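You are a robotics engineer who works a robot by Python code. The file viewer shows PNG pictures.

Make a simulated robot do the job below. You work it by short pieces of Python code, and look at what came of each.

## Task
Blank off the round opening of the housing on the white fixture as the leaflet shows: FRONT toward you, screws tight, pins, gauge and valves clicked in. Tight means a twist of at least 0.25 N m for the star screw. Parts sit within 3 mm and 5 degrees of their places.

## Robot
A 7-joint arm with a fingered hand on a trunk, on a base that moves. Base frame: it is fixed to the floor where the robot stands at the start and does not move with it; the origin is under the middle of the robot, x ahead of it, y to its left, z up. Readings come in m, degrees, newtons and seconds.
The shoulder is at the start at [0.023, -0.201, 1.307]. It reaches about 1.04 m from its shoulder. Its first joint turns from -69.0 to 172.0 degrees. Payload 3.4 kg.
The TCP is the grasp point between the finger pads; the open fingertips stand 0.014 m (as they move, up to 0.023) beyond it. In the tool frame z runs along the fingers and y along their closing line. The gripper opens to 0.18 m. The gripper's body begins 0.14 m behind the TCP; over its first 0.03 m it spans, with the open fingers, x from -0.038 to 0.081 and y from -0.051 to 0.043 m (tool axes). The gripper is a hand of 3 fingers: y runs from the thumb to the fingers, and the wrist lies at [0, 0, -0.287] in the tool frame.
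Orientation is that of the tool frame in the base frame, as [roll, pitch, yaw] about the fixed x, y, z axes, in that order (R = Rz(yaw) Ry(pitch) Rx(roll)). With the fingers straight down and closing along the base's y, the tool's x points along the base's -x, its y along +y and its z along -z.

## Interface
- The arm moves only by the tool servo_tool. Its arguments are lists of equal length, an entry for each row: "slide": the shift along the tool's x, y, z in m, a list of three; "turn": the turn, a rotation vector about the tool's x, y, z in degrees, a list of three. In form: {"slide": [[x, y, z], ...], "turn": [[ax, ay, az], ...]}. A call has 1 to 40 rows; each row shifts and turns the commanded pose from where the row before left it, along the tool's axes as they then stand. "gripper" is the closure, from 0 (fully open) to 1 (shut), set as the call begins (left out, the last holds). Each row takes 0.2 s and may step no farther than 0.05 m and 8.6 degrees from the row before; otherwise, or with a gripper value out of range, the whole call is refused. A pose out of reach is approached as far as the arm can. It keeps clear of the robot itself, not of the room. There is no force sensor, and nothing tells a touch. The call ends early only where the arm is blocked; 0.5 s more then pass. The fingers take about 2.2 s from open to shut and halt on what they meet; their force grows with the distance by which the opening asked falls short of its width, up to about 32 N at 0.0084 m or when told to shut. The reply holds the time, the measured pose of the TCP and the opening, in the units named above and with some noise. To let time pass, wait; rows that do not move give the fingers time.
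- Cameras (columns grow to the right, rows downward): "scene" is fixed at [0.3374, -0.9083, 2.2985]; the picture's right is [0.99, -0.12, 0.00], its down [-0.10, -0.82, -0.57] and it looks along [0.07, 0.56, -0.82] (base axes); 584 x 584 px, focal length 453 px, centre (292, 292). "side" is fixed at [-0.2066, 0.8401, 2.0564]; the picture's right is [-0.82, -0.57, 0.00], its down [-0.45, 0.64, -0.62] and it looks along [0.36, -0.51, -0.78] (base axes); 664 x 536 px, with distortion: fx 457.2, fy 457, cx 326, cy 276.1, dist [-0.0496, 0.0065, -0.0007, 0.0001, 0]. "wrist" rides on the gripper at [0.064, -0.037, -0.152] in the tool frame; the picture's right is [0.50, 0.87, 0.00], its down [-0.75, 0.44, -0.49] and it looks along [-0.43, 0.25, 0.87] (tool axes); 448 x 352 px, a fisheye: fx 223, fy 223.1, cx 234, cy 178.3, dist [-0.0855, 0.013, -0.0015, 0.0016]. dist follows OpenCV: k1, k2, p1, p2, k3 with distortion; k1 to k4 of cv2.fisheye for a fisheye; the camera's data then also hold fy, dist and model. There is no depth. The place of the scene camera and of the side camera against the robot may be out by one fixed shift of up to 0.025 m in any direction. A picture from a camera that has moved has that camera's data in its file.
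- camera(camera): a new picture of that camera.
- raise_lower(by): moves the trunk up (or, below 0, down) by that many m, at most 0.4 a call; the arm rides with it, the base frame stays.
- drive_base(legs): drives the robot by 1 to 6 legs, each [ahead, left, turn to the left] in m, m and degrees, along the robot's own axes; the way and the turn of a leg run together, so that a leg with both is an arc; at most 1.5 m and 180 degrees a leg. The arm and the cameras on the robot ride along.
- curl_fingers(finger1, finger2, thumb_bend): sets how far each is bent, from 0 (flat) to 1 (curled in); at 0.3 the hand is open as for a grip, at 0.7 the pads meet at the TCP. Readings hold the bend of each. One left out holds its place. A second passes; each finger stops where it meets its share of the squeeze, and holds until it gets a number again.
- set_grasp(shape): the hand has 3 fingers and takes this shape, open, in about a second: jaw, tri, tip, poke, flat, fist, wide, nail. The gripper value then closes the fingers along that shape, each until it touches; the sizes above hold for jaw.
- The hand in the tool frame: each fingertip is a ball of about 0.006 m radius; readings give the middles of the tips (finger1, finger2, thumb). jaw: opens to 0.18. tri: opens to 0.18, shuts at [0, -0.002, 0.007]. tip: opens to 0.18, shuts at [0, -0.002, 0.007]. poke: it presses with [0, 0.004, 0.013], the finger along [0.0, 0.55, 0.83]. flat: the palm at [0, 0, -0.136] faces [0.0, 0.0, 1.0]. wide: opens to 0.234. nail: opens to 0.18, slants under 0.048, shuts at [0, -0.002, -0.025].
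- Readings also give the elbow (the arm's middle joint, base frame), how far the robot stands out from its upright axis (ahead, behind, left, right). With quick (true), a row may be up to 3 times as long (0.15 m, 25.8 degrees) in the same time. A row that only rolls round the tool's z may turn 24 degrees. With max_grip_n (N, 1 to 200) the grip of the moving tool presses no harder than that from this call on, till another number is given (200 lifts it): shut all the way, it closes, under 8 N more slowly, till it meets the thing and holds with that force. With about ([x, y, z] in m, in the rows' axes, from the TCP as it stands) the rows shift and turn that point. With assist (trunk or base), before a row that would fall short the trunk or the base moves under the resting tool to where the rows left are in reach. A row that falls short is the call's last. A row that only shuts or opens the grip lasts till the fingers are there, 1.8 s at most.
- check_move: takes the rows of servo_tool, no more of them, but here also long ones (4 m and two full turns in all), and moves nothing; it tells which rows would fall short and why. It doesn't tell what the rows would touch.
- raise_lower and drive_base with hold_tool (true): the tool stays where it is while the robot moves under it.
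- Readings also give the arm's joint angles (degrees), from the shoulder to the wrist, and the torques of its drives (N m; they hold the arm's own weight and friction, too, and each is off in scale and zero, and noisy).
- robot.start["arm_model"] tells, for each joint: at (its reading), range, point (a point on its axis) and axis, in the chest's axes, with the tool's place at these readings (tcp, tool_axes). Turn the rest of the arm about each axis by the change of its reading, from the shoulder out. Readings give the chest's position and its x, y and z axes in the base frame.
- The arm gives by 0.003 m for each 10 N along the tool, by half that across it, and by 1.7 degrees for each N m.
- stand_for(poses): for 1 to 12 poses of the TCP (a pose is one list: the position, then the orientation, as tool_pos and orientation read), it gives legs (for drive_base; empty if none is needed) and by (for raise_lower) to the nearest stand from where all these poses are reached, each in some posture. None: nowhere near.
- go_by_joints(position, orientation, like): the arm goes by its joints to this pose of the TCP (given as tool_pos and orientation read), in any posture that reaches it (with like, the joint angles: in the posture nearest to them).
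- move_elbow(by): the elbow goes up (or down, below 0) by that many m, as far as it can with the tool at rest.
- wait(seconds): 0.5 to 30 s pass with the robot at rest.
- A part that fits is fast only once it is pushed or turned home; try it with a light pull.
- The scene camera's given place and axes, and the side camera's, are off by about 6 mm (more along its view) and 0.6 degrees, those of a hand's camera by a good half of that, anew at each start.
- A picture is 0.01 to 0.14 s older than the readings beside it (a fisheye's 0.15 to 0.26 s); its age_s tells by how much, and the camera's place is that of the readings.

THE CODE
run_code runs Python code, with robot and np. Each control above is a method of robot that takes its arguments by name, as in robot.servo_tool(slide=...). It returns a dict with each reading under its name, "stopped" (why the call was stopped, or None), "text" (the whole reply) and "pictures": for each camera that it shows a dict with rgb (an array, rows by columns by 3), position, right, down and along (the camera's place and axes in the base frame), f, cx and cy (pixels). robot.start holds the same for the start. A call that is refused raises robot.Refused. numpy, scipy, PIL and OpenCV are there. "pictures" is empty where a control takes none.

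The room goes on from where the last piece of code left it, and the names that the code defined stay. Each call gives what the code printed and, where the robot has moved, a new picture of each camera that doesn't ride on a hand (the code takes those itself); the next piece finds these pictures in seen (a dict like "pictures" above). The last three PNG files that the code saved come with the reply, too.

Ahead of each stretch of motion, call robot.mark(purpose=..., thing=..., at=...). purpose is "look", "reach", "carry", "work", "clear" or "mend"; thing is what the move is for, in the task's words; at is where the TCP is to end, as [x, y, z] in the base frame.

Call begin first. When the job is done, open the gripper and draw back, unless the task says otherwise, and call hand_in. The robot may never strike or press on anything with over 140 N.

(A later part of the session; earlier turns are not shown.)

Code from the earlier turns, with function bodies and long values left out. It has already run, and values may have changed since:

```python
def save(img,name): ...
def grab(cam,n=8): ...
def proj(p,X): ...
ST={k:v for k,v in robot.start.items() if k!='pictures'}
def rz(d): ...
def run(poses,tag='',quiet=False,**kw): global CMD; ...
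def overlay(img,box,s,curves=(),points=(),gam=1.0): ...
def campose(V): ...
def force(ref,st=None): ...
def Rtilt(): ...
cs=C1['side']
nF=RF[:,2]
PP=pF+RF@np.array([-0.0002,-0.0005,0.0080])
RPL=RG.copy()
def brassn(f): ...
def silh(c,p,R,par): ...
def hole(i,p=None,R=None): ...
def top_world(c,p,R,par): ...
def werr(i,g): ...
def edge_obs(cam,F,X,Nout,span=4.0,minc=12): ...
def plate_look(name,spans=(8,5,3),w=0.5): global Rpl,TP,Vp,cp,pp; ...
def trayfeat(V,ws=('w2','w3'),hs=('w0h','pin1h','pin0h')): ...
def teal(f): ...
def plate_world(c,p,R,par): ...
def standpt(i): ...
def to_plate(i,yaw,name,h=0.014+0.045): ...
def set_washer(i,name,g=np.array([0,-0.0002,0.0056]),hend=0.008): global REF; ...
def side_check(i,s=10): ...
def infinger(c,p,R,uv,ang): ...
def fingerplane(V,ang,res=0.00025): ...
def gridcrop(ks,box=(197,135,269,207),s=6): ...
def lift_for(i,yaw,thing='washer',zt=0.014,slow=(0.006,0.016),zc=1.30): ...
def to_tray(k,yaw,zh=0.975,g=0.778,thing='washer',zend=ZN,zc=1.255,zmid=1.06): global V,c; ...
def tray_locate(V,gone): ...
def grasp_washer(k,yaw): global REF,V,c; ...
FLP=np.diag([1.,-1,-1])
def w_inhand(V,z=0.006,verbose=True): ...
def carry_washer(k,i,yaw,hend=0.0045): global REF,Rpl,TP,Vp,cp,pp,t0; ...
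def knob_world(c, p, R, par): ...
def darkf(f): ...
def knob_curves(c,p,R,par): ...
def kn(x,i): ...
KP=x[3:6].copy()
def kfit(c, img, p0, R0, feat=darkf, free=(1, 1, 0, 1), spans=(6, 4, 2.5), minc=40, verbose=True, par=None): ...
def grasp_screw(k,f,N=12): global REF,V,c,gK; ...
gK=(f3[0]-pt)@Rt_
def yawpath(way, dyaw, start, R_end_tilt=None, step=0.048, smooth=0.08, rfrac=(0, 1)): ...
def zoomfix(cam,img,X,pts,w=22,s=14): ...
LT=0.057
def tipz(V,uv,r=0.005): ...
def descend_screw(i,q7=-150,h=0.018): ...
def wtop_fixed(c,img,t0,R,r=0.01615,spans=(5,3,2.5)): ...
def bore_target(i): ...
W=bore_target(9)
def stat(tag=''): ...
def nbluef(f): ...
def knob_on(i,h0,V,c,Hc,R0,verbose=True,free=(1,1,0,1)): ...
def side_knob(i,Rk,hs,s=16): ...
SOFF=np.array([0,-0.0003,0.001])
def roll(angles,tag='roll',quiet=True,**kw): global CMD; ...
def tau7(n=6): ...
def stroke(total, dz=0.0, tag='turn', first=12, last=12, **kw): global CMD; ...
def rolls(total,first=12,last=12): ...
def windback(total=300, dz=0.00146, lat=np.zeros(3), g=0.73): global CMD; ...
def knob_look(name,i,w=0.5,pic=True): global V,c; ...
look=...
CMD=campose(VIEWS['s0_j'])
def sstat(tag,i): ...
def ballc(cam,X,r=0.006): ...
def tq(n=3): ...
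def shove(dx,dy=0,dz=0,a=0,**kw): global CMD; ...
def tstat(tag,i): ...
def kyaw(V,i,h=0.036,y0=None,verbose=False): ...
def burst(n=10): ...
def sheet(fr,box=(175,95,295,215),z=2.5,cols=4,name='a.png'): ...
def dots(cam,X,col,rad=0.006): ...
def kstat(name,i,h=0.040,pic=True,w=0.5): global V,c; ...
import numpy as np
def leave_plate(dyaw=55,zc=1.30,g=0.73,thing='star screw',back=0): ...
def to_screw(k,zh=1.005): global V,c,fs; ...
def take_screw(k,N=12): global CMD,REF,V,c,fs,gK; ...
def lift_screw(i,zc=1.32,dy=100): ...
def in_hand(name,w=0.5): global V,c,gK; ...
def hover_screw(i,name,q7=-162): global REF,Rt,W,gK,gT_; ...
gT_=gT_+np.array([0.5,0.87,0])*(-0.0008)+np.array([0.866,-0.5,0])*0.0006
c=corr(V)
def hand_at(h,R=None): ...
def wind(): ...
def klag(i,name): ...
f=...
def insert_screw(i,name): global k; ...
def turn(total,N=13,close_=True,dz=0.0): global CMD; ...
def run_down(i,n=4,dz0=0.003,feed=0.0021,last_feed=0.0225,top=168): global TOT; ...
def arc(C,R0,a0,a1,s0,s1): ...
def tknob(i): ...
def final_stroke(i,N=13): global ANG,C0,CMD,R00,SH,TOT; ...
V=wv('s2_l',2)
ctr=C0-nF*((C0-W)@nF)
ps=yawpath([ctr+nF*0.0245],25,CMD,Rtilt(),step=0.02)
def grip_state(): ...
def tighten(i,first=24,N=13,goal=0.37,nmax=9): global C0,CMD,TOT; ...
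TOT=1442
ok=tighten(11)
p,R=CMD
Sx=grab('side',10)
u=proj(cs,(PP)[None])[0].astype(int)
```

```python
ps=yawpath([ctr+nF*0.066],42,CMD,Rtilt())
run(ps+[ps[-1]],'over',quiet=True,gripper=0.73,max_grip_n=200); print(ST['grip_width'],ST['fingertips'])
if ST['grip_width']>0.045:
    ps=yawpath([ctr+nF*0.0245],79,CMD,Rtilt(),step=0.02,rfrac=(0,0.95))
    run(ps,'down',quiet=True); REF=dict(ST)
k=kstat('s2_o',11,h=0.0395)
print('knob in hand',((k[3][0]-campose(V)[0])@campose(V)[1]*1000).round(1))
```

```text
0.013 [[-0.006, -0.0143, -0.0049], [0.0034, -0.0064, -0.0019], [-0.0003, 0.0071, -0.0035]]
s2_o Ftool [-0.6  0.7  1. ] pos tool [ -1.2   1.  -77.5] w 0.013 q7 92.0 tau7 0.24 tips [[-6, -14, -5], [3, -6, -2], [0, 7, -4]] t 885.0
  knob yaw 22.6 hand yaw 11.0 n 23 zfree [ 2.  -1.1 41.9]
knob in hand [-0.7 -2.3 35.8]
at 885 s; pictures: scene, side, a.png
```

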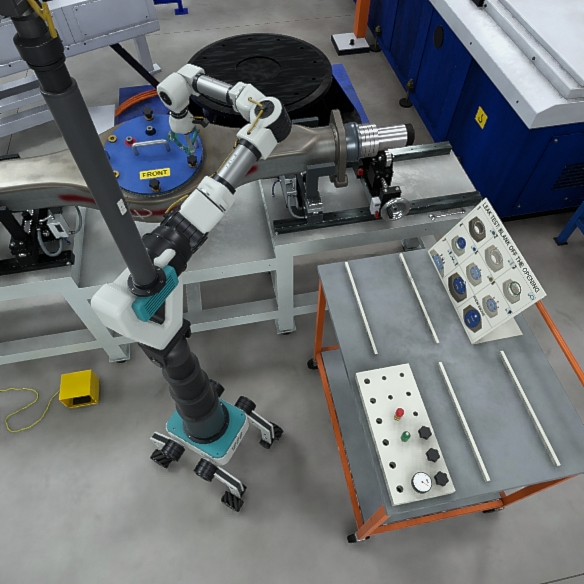

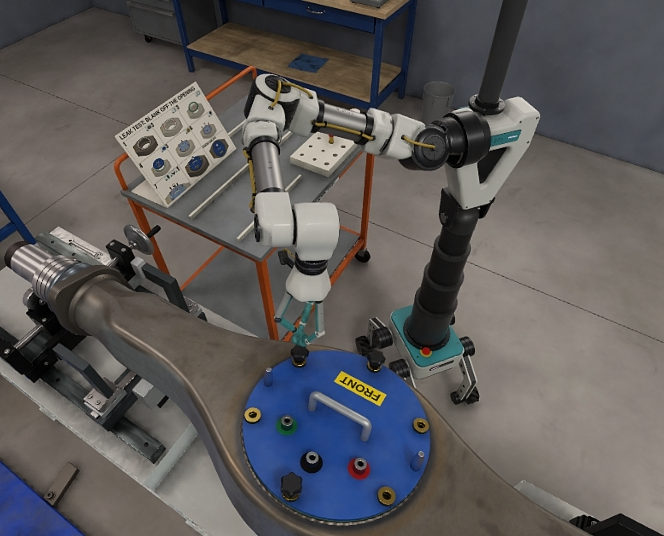

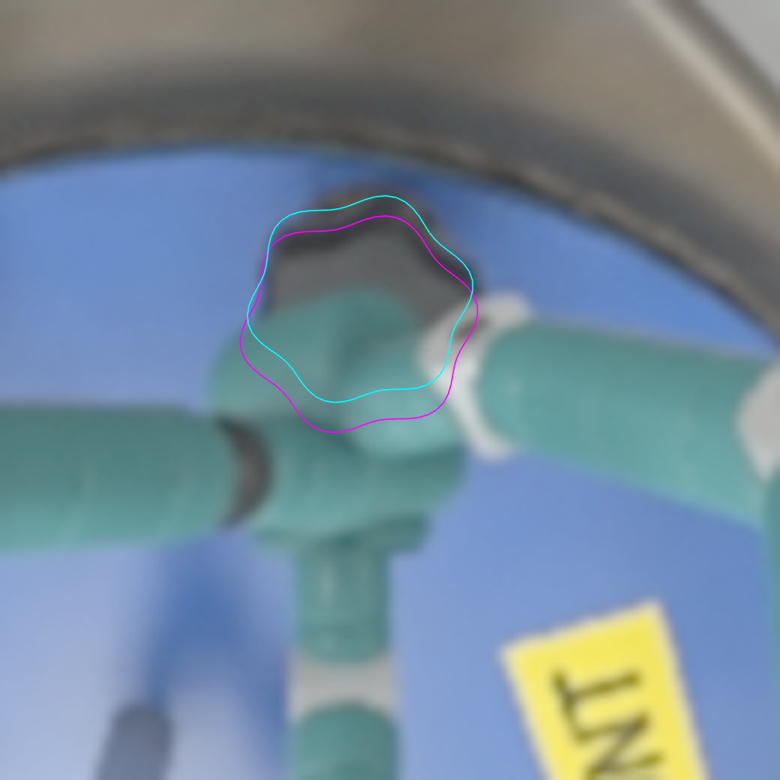

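```python
print(ST['bend'])
run([CMD],'open',quiet=True,gripper=0.5,max_grip_n=200); print(ST['grip_width'],ST['fingertips'],ST['bend'],ST['time_s'])
V=look('s2_p'); print(ST['grip_width'],ST['fingertips'],ST['bend'])
save(overlay(V['rgb'],(100,30,380,280),3,[],gam=0.7),'a.png')
```

```text
[0.76, 0.74, 0.85]
0.0895 [[0.0444, 0.0251, 0.0083], [-0.0433, 0.0253, 0.0076], [0.0, -0.0507, 0.0073]] [0.5, 0.5, 0.5] 888.9
0.0896 [[0.0444, 0.0251, 0.0083], [-0.0433, 0.0253, 0.0076], [0.0, -0.0507, 0.0073]] [0.5, 0.5, 0.5]
at 889 s; pictures: scene, side, a.png
```

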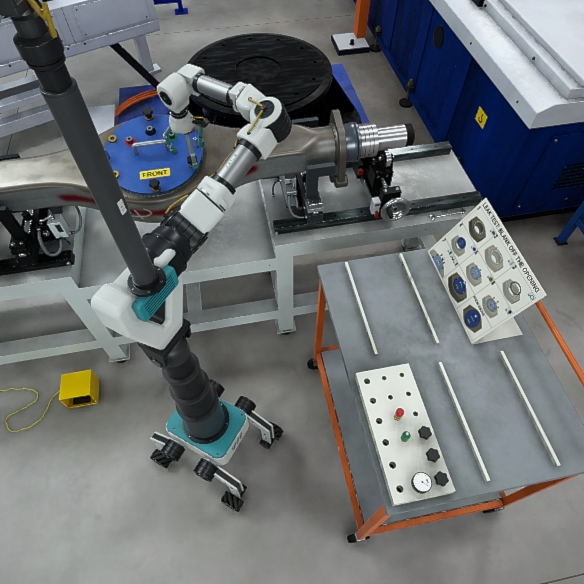

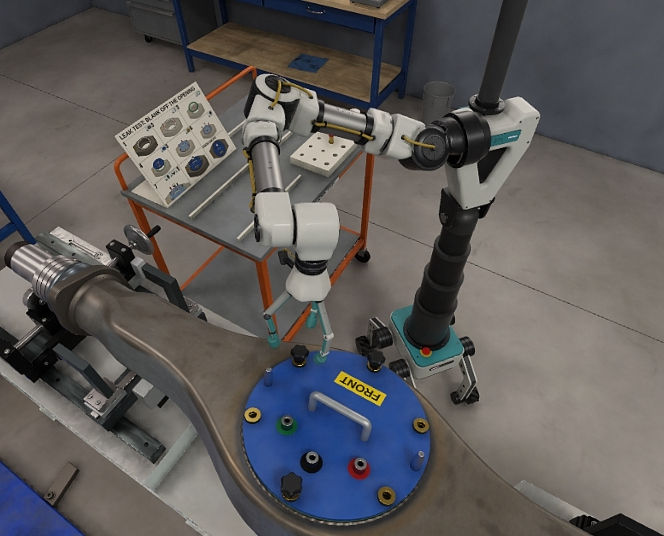

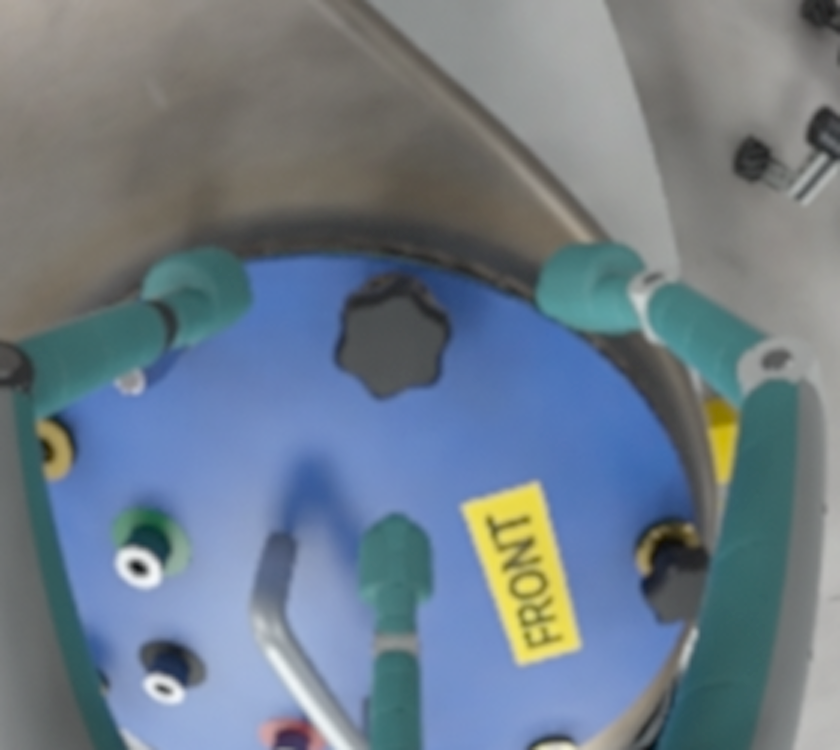

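```python
def hand_yaw(R=None):
    M=RPL.T@(CMD[1] if R is None else R)@FLP@rz(30); return float(np.degrees(np.arctan2(M[1,0],M[0,0]))%60)
k=kyaw(V,11,h=0.0395); print(k[:3],hand_yaw())
dy=(k[0]-hand_yaw())%60+60
ctr=k[3][0]-nF*((k[3][0]-W)@nF); print(((ctr-W)@RPL*1000).round(1),dy)
ctr=0.5*(ctr+W)
ps=yawpath([ctr+nF*0.056,ctr+nF*0.0245],dy,CMD,Rtilt(),step=0.02,rfrac=(0,0.95),smooth=0); print(len(ps))
run(ps,'down',quiet=True,gripper=0.73); REF=dict(ST)
k=kstat('s2_q',11,h=0.0395)
print('knob in hand',((k[3][0]-campose(V)[0])@campose(V)[1]*1000).round(1))
```

```text
(25.1, array([ 2. ,  0.3, 39.5]), 54) 11.030748984734757
[1.5 0.6 0. ] 74.06925101526525
11
s2_q Ftool [ 0.1 -0.3 -0.2] pos tool [  0.7  -1.8 -37.3] w 0.0495 q7 17.8 tau7 0.23 tips [[27, 16, 7], [-26, 15, 7], [0, -31, 7]] t 892.4
  knob yaw 29.9 hand yaw 25.5 n 22 zfree [ 6.  -3.4 49.2]
knob in hand [ 0.4 -0.2 -3.8]
at 892 s; pictures: scene, side, a.png
```

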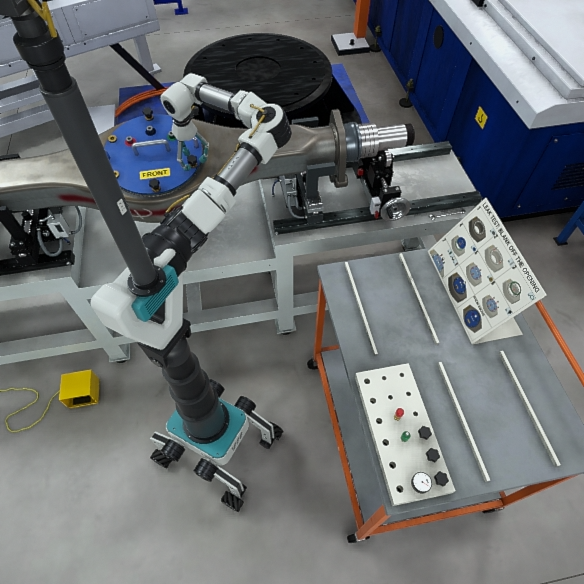

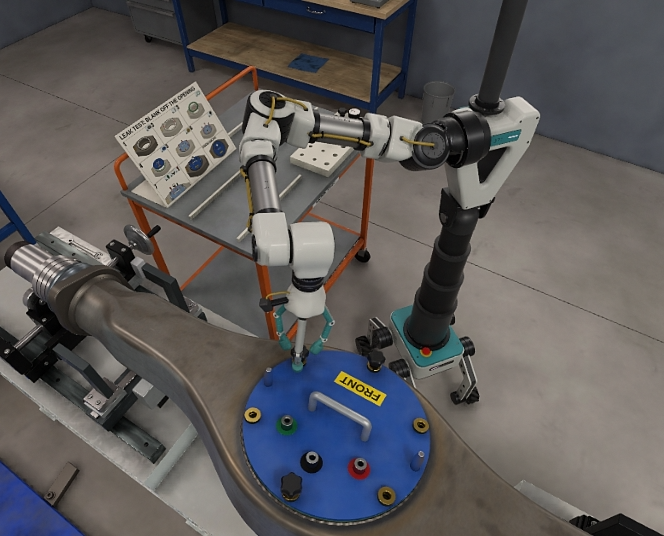

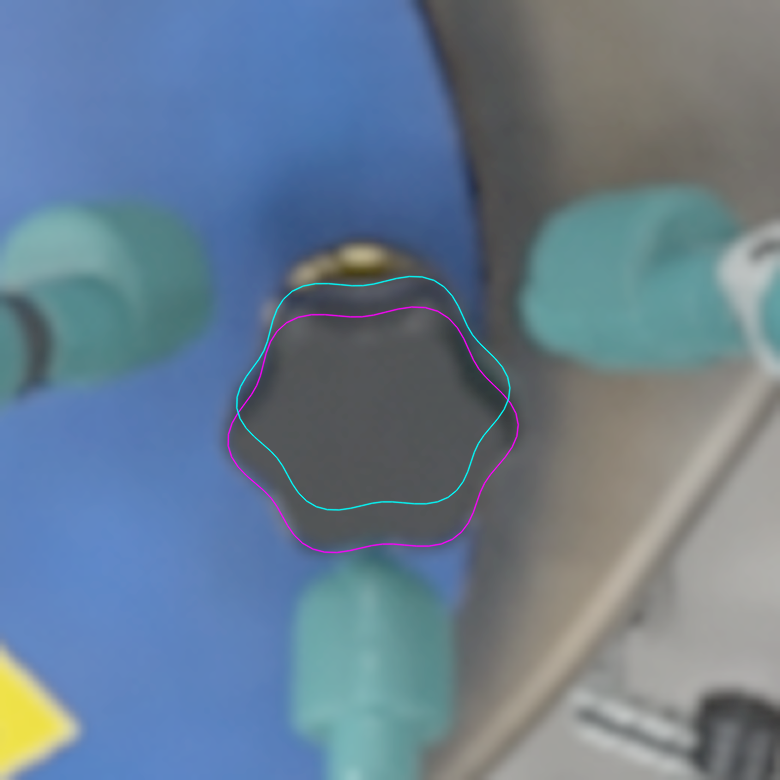

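```python
robot.mark(purpose='work',thing='star screw',at=list(map(float,W+nF*0.026)))
GT=0.87
def gstat(tag,i):
    p=np.array(ST['tool_pos']); R=CMD[1]; d=(KC-p)@R; tp=np.array(ST['fingertips']); rel_=tp[:,:2]-d[:2]
    r=np.hypot(*rel_.T); an=(np.degrees(np.arctan2(rel_[:,1],rel_[:,0]))-np.array([30,150,270])+180)%360-180
    F=-(R.T@force(REF)[:3]); tw=ST['joint torques'][6]-0.255-(d[0]*F[1]-d[1]*F[0]); h=(p-W)@nF
    print(tag,'h %.1f'%(h*1e3),'knob xy',(d[:2]*1e3).round(1),'r',(r*1e3).round(1),'lag',an.round(0),'F',F.round(1),'w',ST['grip_width'],'q7',ST['joint angles'][6],'t7',ST['joint torques'][6],'twist %.2f'%tw)
    good=ST['grip_width']>0.0225 and np.ptp(an)<35 and 0.0185<h<0.037 and np.hypot(*F[:2])<30 and not ST['stopped']
    return good,tw,h,d,F
KC=ctr+nF*0.029
p,R=CMD; p1=p+R[:,1]*0.001+R[:,2]*0.0005
run([(p1,R)]*5,'close',quiet=True,gripper=GT,max_grip_n=7); C0=p1.copy(); g=gstat('closed',11)
if g[0]:
    roll([5.0,7.0],gripper=GT,max_grip_n=11); g=gstat('12',11)
k=kstat('s2_r',11,h=0.0392); g=gstat('12',11)
```

```text
closed h 35.3 knob xy [ 1.8 -0.7] r [18.2 20.2 20.1] lag [ 3.  1. -6.] F [ 1.1  1.8 15.5] w 0.0311 q7 17.4 t7 0.18 twist -0.08
12 h 34.4 knob xy [ 4.1 -1. ] r [17.4 19.8 19. ] lag [ -2.  -9. -10.] F [ 6.5  2.  14.6] w 0.0319 q7 28.8 t7 0.41 twist 0.14
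s2_r Ftool [ -5.5  -1.9 -14.2] pos tool [ -3.6  -0.5 -44.4] w 0.0319 q7 28.7 tau7 0.44 tips [[20, 7, 6], [-13, 11, 5], [1, -20, 6]] t 895.3
  knob yaw 28.7 hand yaw 14.2 n 31 zfree [ 4.9 -2.2 45.8]
12 h 34.4 knob xy [ 3.8 -0.7] r [17.5 20.7 19.2] lag [-3. -6. -9.] F [ 5.5  1.9 14.2] w 0.0319 q7 28.7 t7 0.44 twist 0.17
at 896 s; pictures: scene, side, a.png
```

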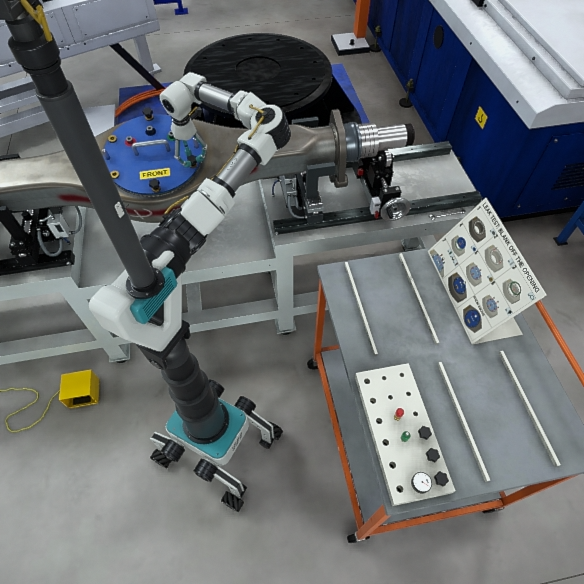

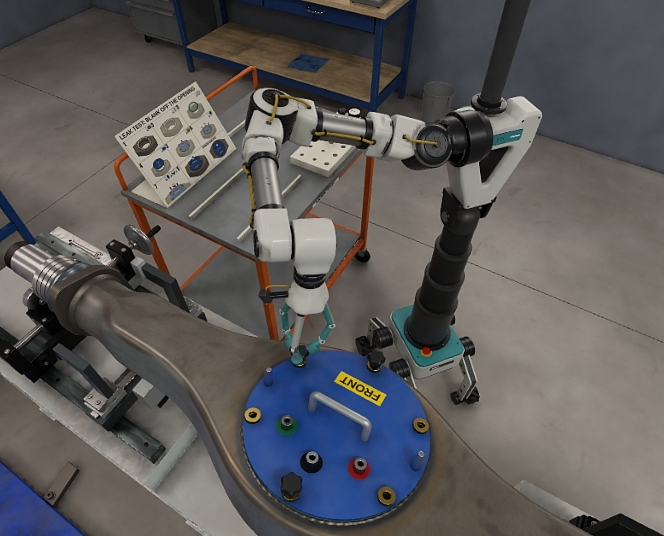

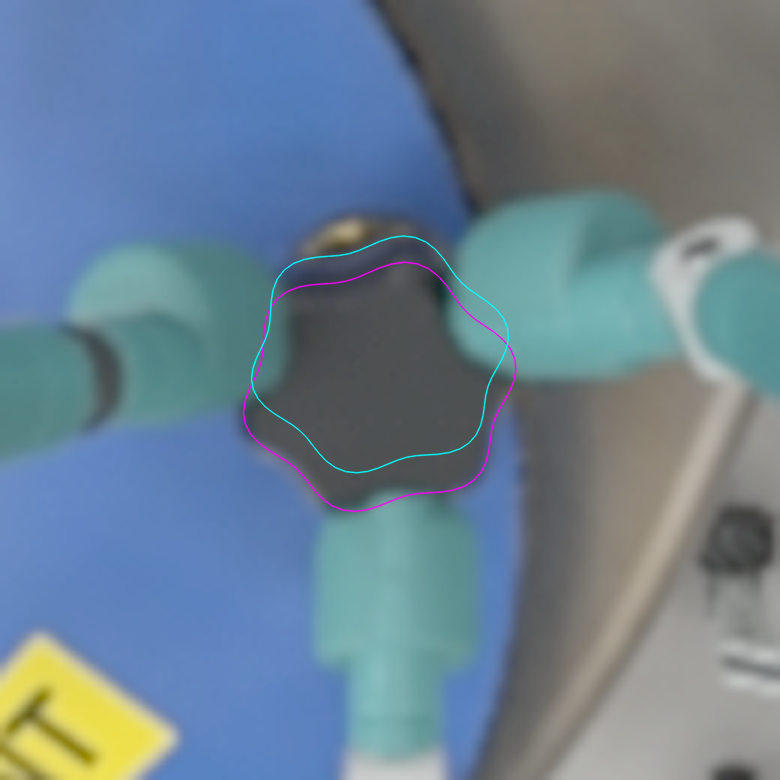

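```python
def tstep(a,dz=0.0,N=None):
    global CMD,C0
    kw={} if N is None else dict(gripper=GT,max_grip_n=N)
    if dz:
        p,R=CMD; n=int(np.ceil(a/8.5)); run([(p-nF*dz*(j+1)/n,R@rz(a*(j+1)/n)) for j in range(n)],'tighten',quiet=True,**kw)
    else: roll([float(a)],**kw)
tstep(10,0.004,13); g=gstat('22',11); print(klag(11,'x'))
if g[0] and g[1]<0.4:
    tstep(12,0.002 if g[2]>0.031 else 0); g=gstat('34',11); print(klag(11,'x'))
k=kstat('s2_s',11,h=0.0392); g=gstat('now',11)
```

```text
22 h 30.4 knob xy [5.2 0.2] r [19.5 18.6 19.3] lag [-19. -15. -17.] F [11.3  2.9 12.8] w 0.031 q7 38.4 t7 0.53 twist 0.26
(29.3, 4.2)
34 h 27.2 knob xy [8.  0.2] r [17.9 19.6 18.7] lag [-31. -16. -25.] F [16.1  2.9  6.6] w 0.0289 q7 50.1 t7 0.62 twist 0.34
(28.4, 52.6)
s2_s Ftool [-17.6  -3.4  -5.7] pos tool [ -7.8  -1.5 -37.5] w 0.029 q7 50.4 tau7 0.66 tips [[26, 0, 6], [-6, 14, 5], [0, -17, 4]] t 903.0
  knob yaw 30.7 hand yaw 52.6 n 28 zfree [ 1.7 -1.7 44.2]
now h 27.5 knob xy [7.7 0.2] r [18.3 19.2 19. ] lag [-31. -17. -24.] F [17.6  3.4  5.7] w 0.029 q7 50.4 t7 0.66 twist 0.38
at 903 s; pictures: scene, side, a.png
```

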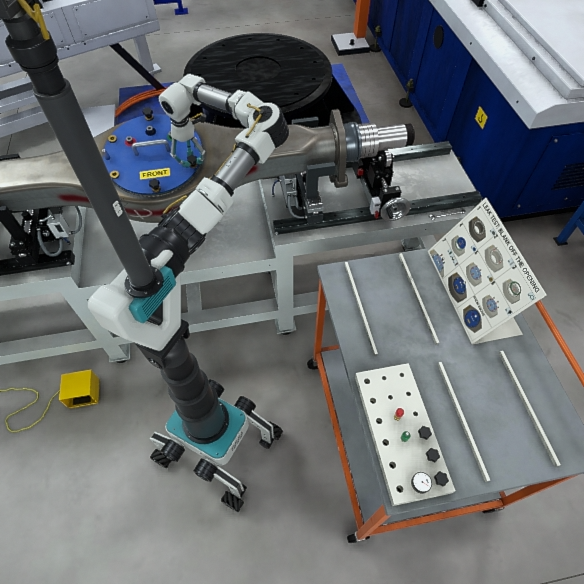

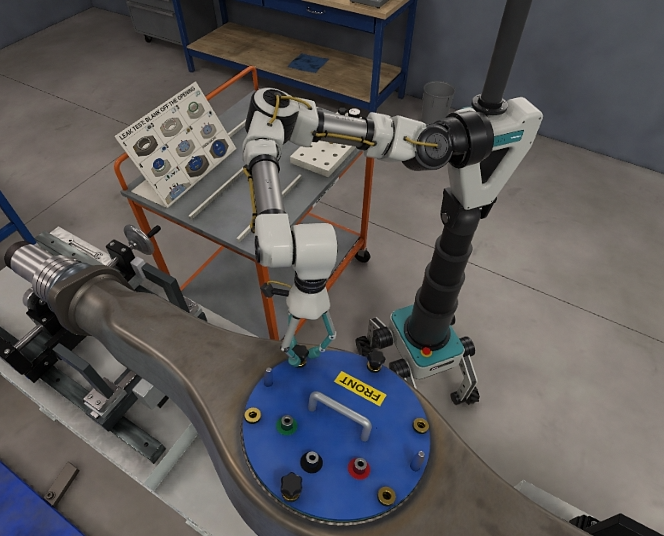

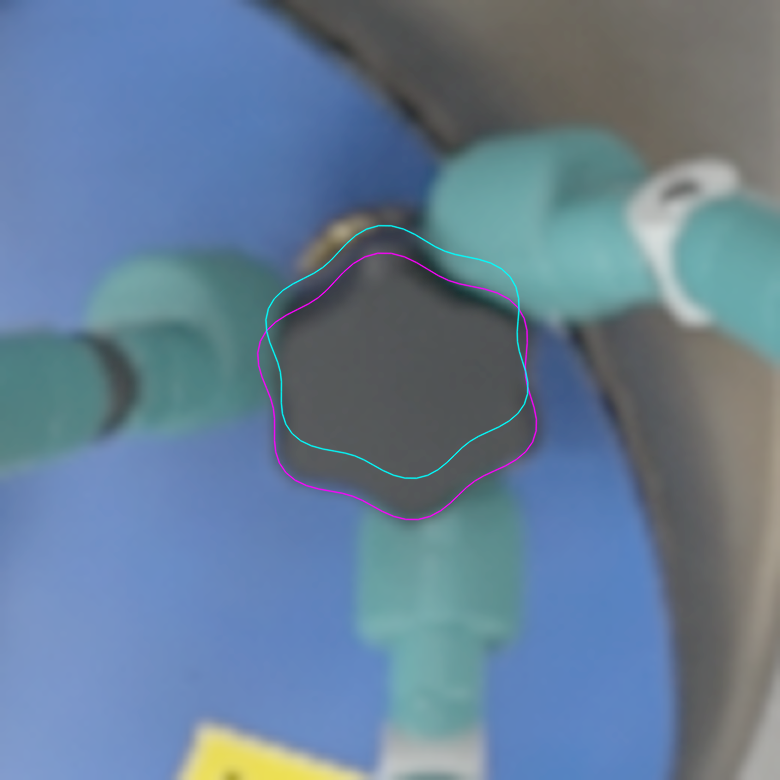

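```python
tstep(8); g=gstat('42',11); print(klag(11,'x'))
leave_plate(dyaw=10,zc=1.30,back=8); print(ST['tool_pos'],ST['joint angles'],ST['grip_width'])
k=kstat('s2_left',11,h=0.039,w=0.5,pic=False)
u=proj(c,(hole(11)+nF*0.02)[None])[0].astype(int)
save(overlay(V['rgb'],(u[0]-30,u[1]-30,u[0]+30,u[1]+30),10,k[3][2] if k else [],gam=0.6),'a.png')
Sx=grab('side',10); out=[]
for i in (9,11,3):
    u=proj(cs,(hole(i)+nF*0.02)[None])[0].astype(int)
    out.append(overlay(Sx['rgb'],(u[0]-18,u[1]-20,u[0]+18,u[1]+20),12,[(knob_curves(cs,hole(i)+nF*0.037+SOFF,RPL,KP)[0][0],(255,0,255))] if 0 else [(proj(cs,np.array([hole(i)+nF*h_+SOFF+r_*(np.cos(t)*RPL[:,0]+np.sin(t)*RPL[:,1]) for t in np.linspace(0,6.3,30)])),(255,0,0)) for h_,r_ in ((0.037,0.019),(0.008,0.016))],gam=0.6))
save(np.hstack(out),'b.png')
```

```text
42 h 27.1 knob xy [9.7 0.2] r [17.3 20.2 18.8] lag [-41. -19. -31.] F [20.2  3.2  4. ] w 0.0275 q7 58.3 t7 0.7 twist 0.42
(29.7, 44.7)
[0.0922, 0.4912, 1.3006] [10.8, 109.9, -5.0, 77.1, -72.4, 100.1, 42.9] 0.0493
s2_left Ftool [-1.6 -0.   7.1] pos tool [ -33.5    5.8 -150.3] w 0.0493 q7 42.9 tau7 0.24 tips [[27, 15, 8], [-26, 15, 7], [0, -31, 7]] t 910.9
  knob yaw 30.1 hand yaw 53.4 n 33 zfree [ 2.9 -1.2 44.8]
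at 911 s; pictures: scene, side, a.png, b.png
```

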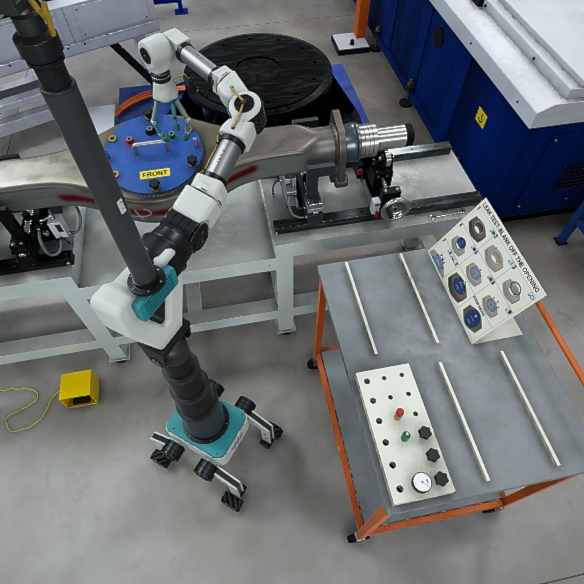

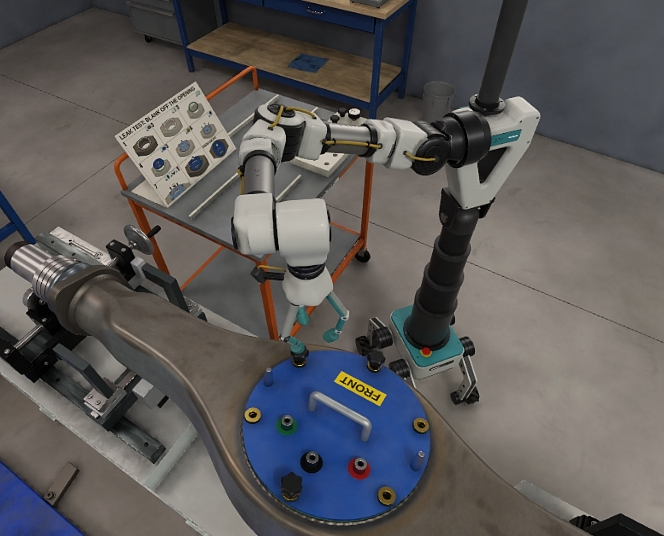

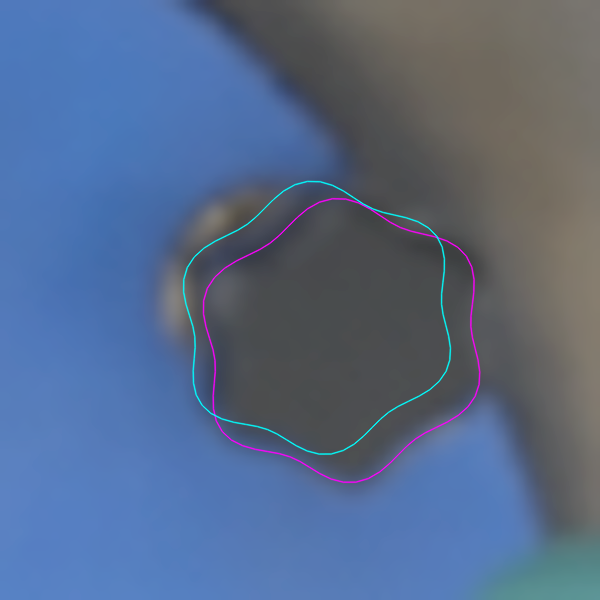

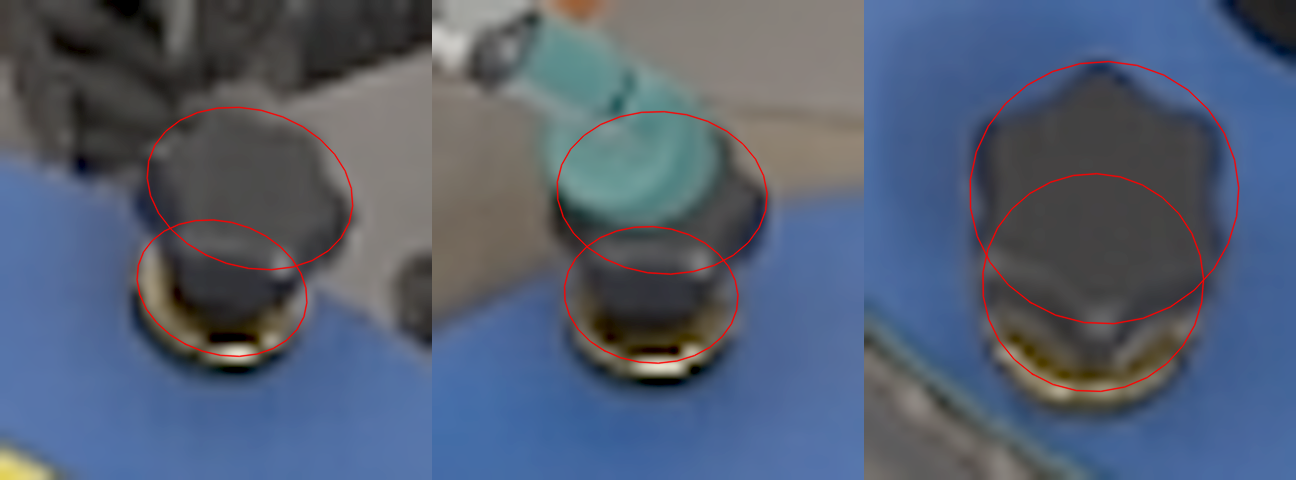

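```python
to_screw('s3')
Sx=grab('side',12); out=[]
for i in (9,11,3):
    u=proj(cs,(hole(i)+nF*0.02)[None])[0].astype(int)
    out.append(overlay(Sx['rgb'],(u[0]-18,u[1]-20,u[0]+18,u[1]+20),12,[(proj(cs,np.array([hole(i)+nF*h_+SOFF+r_*(np.cos(t)*RPL[:,0]+np.sin(t)*RPL[:,1]) for t in np.linspace(0,6.3,30)])),(255,0,0)) for h_,r_ in ((0.037,0.019),(0.008,0.016))],gam=0.6))
save(np.hstack(out),'b.png')
```

```text
[drive] t=916.2 stop=None pos=[0.7849, -0.5205, 1.3014] ori=[-180.0, -0.1, -116.8] w=0.0493 base=[0.1453, -0.1691, 30.2]
    q=[10.7, 110.1, -4.9, 77.2, -72.3, 100.1, 43.0] tau=[6.98, 19.49, 6.78, -2.0, 0.35, 0.14, 0.14] chestz=1.3884
    tips=[[0.0272, 0.0148, 0.0077], [-0.0265, 0.015, 0.0067], [-0.0003, -0.0306, 0.0069]] bend=[0.59, 0.59, 0.59]
dy 31.0 q [ 19.  98. -45.  82. -78.  66.  11.] margin 18.3
knob [ 0.7755 -0.5405  0.9609] d [ 0.2  -0.49 -0.  ] yaw -0.7 n 72 med px 0.2
hand [ 0.7743 -0.5405  1.0041] [24.0, 98.8, -48.0, 84.4, -79.4, 67.3, 13.0] elbow [0.4633, -0.6622, 1.4317]
at 919 s; pictures: scene, side, a.png, b.png
```

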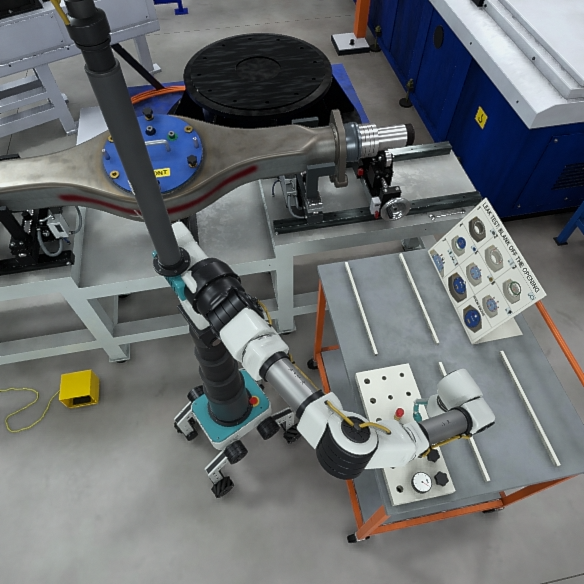

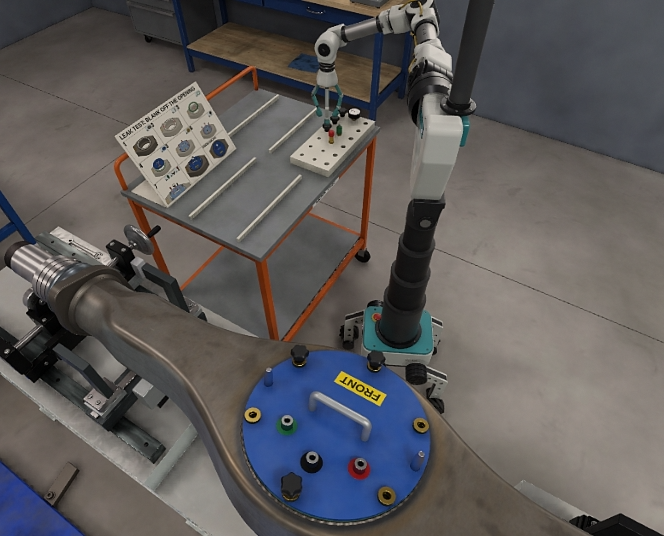

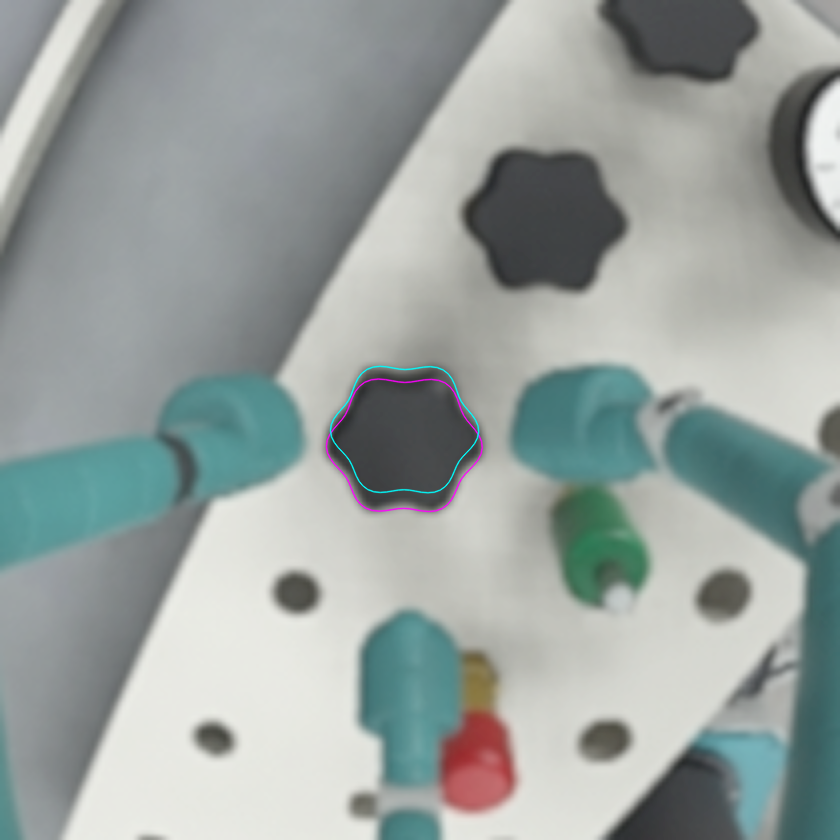

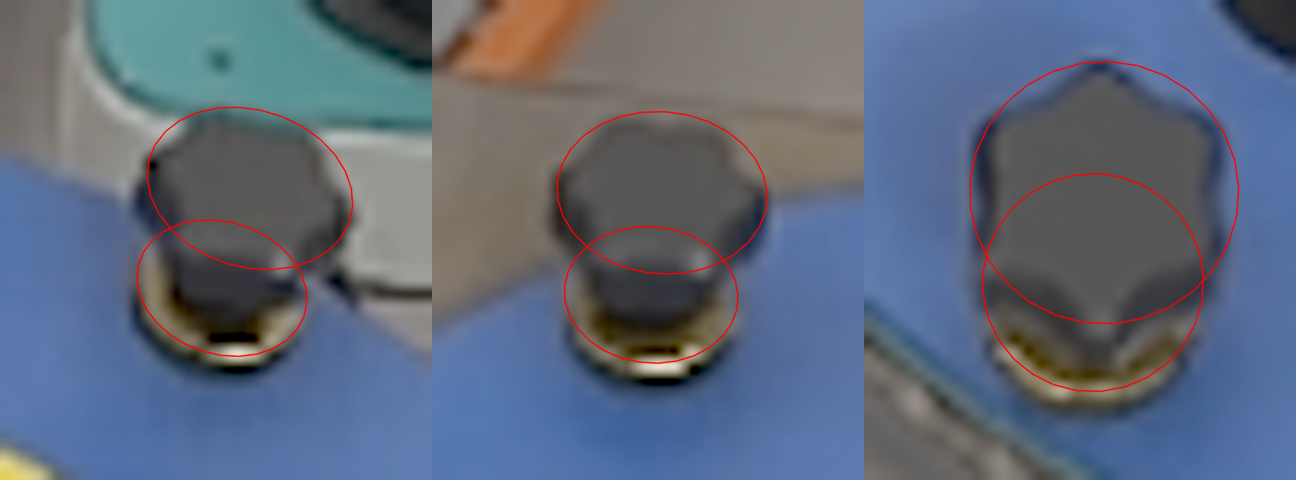

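```python
def take_and_lift(k_,i,zc,dy):
    global f
    take_screw(k_)
    if ST['grip_width']>0.028 and np.linalg.norm(gK[:2])<0.0025:
        lift_screw(i,zc,dy=dy)
        f=in_hand(k_+'_d')
        Sx=grab('side',8); p,R=CMD
        u=proj(cs,(p+R[:,2]*0.02)[None])[0].astype(int)
        save(overlay(Sx['rgb'],(u[0]-25,max(u[1]-25,0),u[0]+25,u[1]+25),10,[(proj(cs,np.array([p,p+R[:,2]*LT])),(255,0,0))],gam=0.7),'b.png')
        save(overlay(V['rgb'],(170,90,300,220),5,f[2],gam=0.7),'a.png')
take_and_lift('s3',5,1.33,100)
```

```text
knob [ 0.7755 -0.5395  0.9609] d [ 0.01  1.03 -0.  ] yaw 0.5 n 68 med px 0.3
offset [ 0.  -0.2 -0. ]
0.0331 [0.0223 0.021  0.022 ] [ 0.24 -0.2  -1.44  0.   -0.01 -0.01]
0.0331 [[0.0195, 0.0108, 0.0075], [-0.0177, 0.0113, 0.0072], [-0.0005, -0.022, 0.0062]] [ 0.18 -0.18 -1.52  0.   -0.02 -0.03]
knob [ 0.7757 -0.5389  0.9609] d [ 0.32  0.62 -0.  ] yaw 0.8 n 40 med px 0.4
knob top in hand [-0.4 -0.2 -0.2]
17 [0.7868, -0.5165, 1.3304] [7.1, 110.7, 2.1, 74.6, -72.6, 103.9, -87.5] 0.0329 [0.0213 0.021  0.0209] [0.4622, -0.6359, 1.5257]
knob in hand [-0.3 -0.3 -0. ]
at 928 s; pictures: scene, side, b.png, a.png
```

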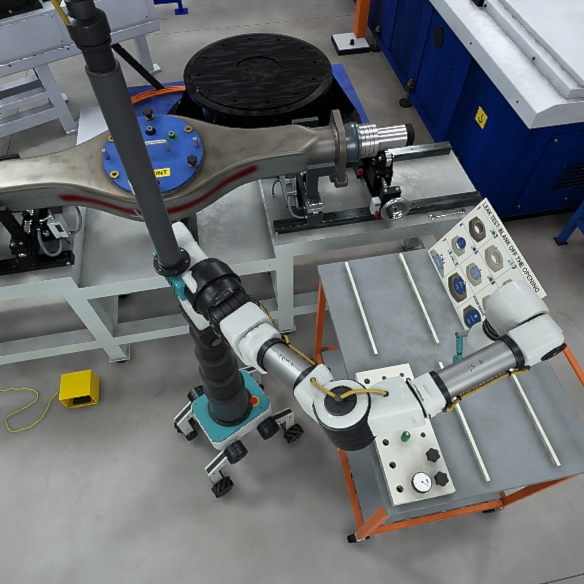

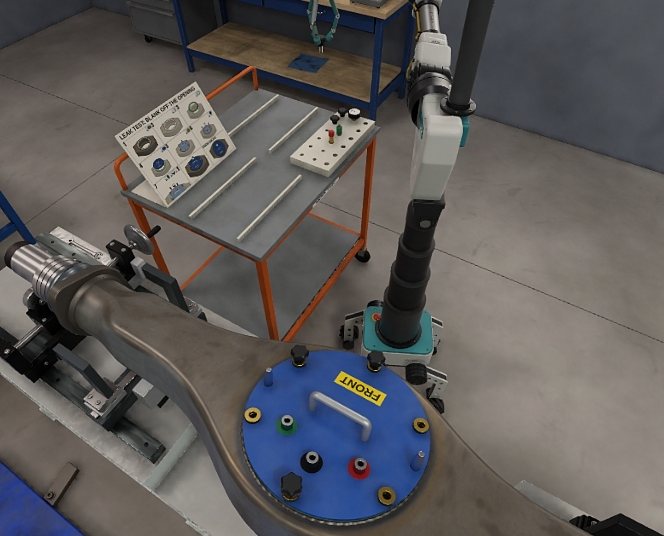

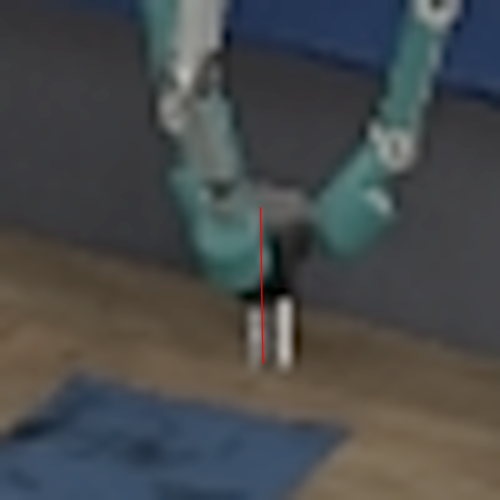

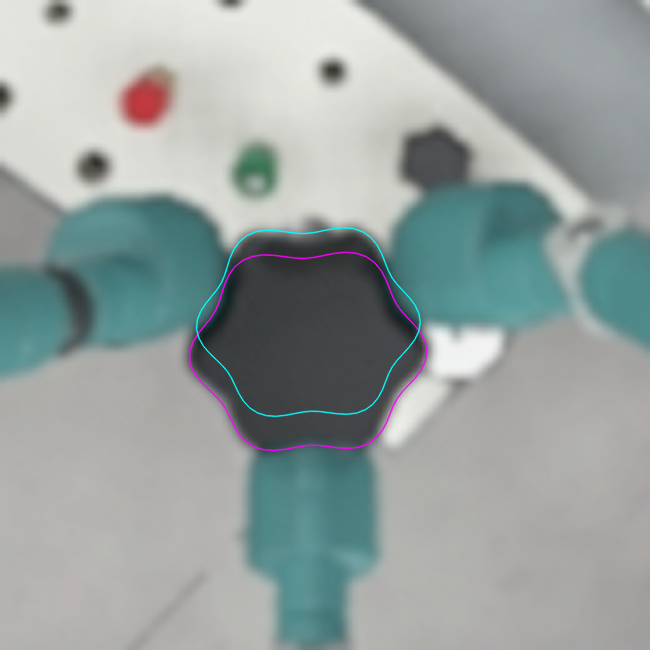

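```python
hover_screw(5,'s3_e',q7=-168)
```

```text
[drive] t=933.9 stop=None pos=[-0.1546, 0.5945, 1.3315] ori=[-179.9, -0.1, 148.6] w=0.0329 base=[0.0558, -0.1043, 165.0]
    q=[7.1, 110.6, 2.1, 74.5, -72.6, 103.9, -87.5] tau=[7.13, 19.27, 7.51, -1.84, 0.57, -0.06, 0.2] chestz=1.3868
    tips=[[0.0176, 0.0095, 0.0067], [-0.0177, 0.0113, 0.0072], [0.0001, -0.0209, 0.0058]] bend=[0.64, 0.64, 0.63]
12 q [   8.  117.  -13.   85.  -74.   82. -168.] margin 4.0
[10.7, 106.8, -2.8, 85.3, -86.1, 94.0, -164.6] [0.1683, 0.4577, 1.5021]
fit [-0.0273  0.5687  1.1709] [  0.15 -12.66  94.21] par [0.187  0.0082 0.004 ] n [69] med px 0.14 sd [0.14 0.33 0.35] [0.09 0.12 0.09] [0. 0. 0.]
d plate [-1.4  1.3  1.7] [ 0.1  -0.02  0.03]
washer d [-1.58  0.47] n 29
dz fit 1.6
knob in hand [ 0.2  0.2 -0. ]
W-hole [0.6 1.7 9.4] tip now [ 0.3 -1.3 15.8] tilt err [-0.05  0.21 -0.  ]
at 938 s; pictures: scene, side, a.png
```

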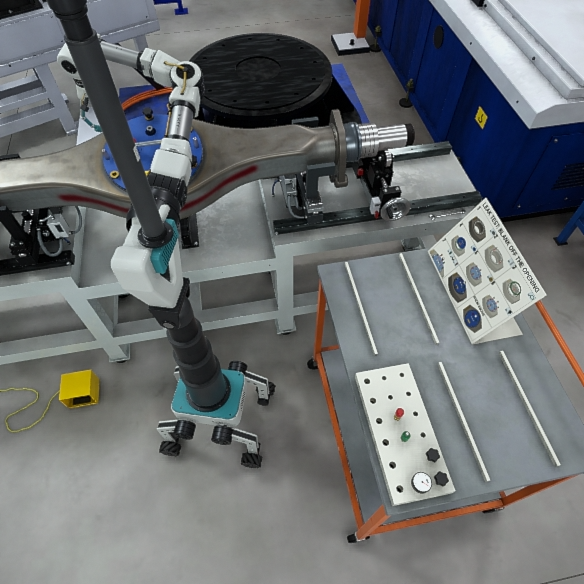

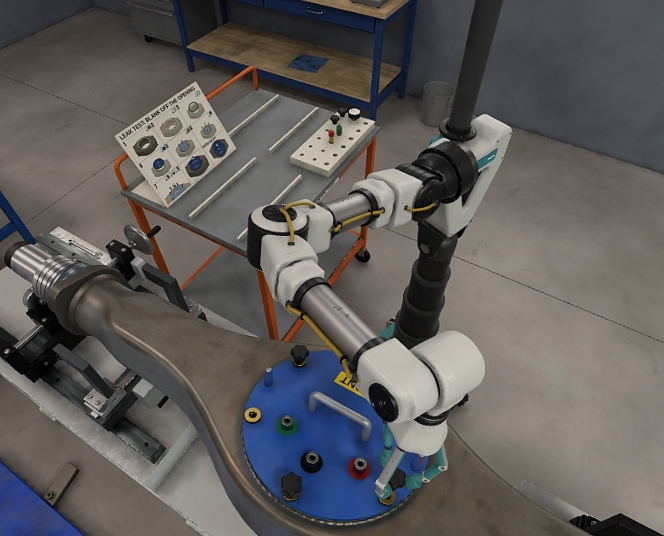

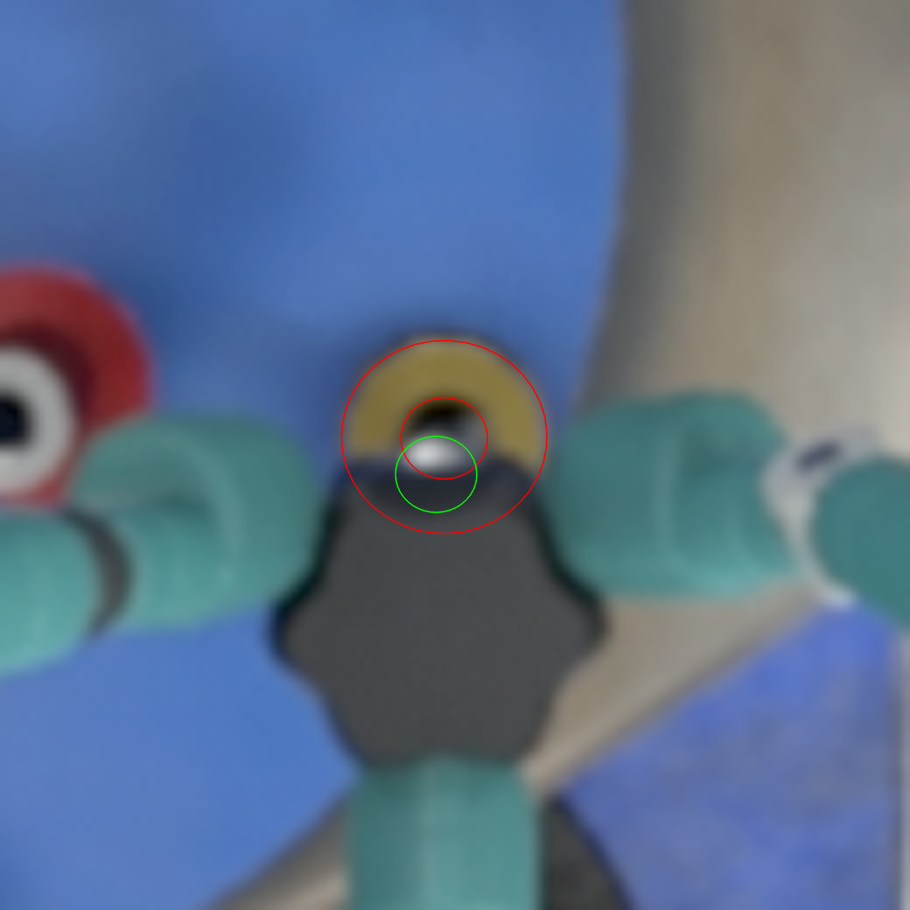

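```python
gT_=gT_+np.array([0.5,0.87,0])*(-0.0004)
insert_screw(5,'s3_g')
print('knob in hand',((k[3][0]-campose(V)[0])@campose(V)[1]*1000).round(1))
```

```text
in F [ 0.  -0.2  0.2] M [0.   0.03 0.01] tip meas [ 1.  -1.5 -2.9] cmd -2.0 w 0.0333 q7 -165.0 tau7 0.19
in F [ 0.  -0.5  0.4] M [0.02 0.03 0.1 ] tip meas [-0.4 -0.3 -6.6] cmd -7.0 w 0.032 q7 -164.7 tau7 0.28
r [0.0182 0.0179 0.02  ]
s3_g Ftool [-0.4  0.2 -0.3] pos tool [  0.9   0.9 -45.3] w 0.0479 q7 -164.8 tau7 0.2 tips [[26, 15, 7], [-26, 15, 7], [0, -30, 7]] t 941.9
  knob yaw 46.5 hand yaw 49.2 n 40 zfree [ 2.6 -1.1 46.4]
knob in hand [-1.1 -0.9 -4. ]
at 942 s; pictures: scene, side, a.png
```

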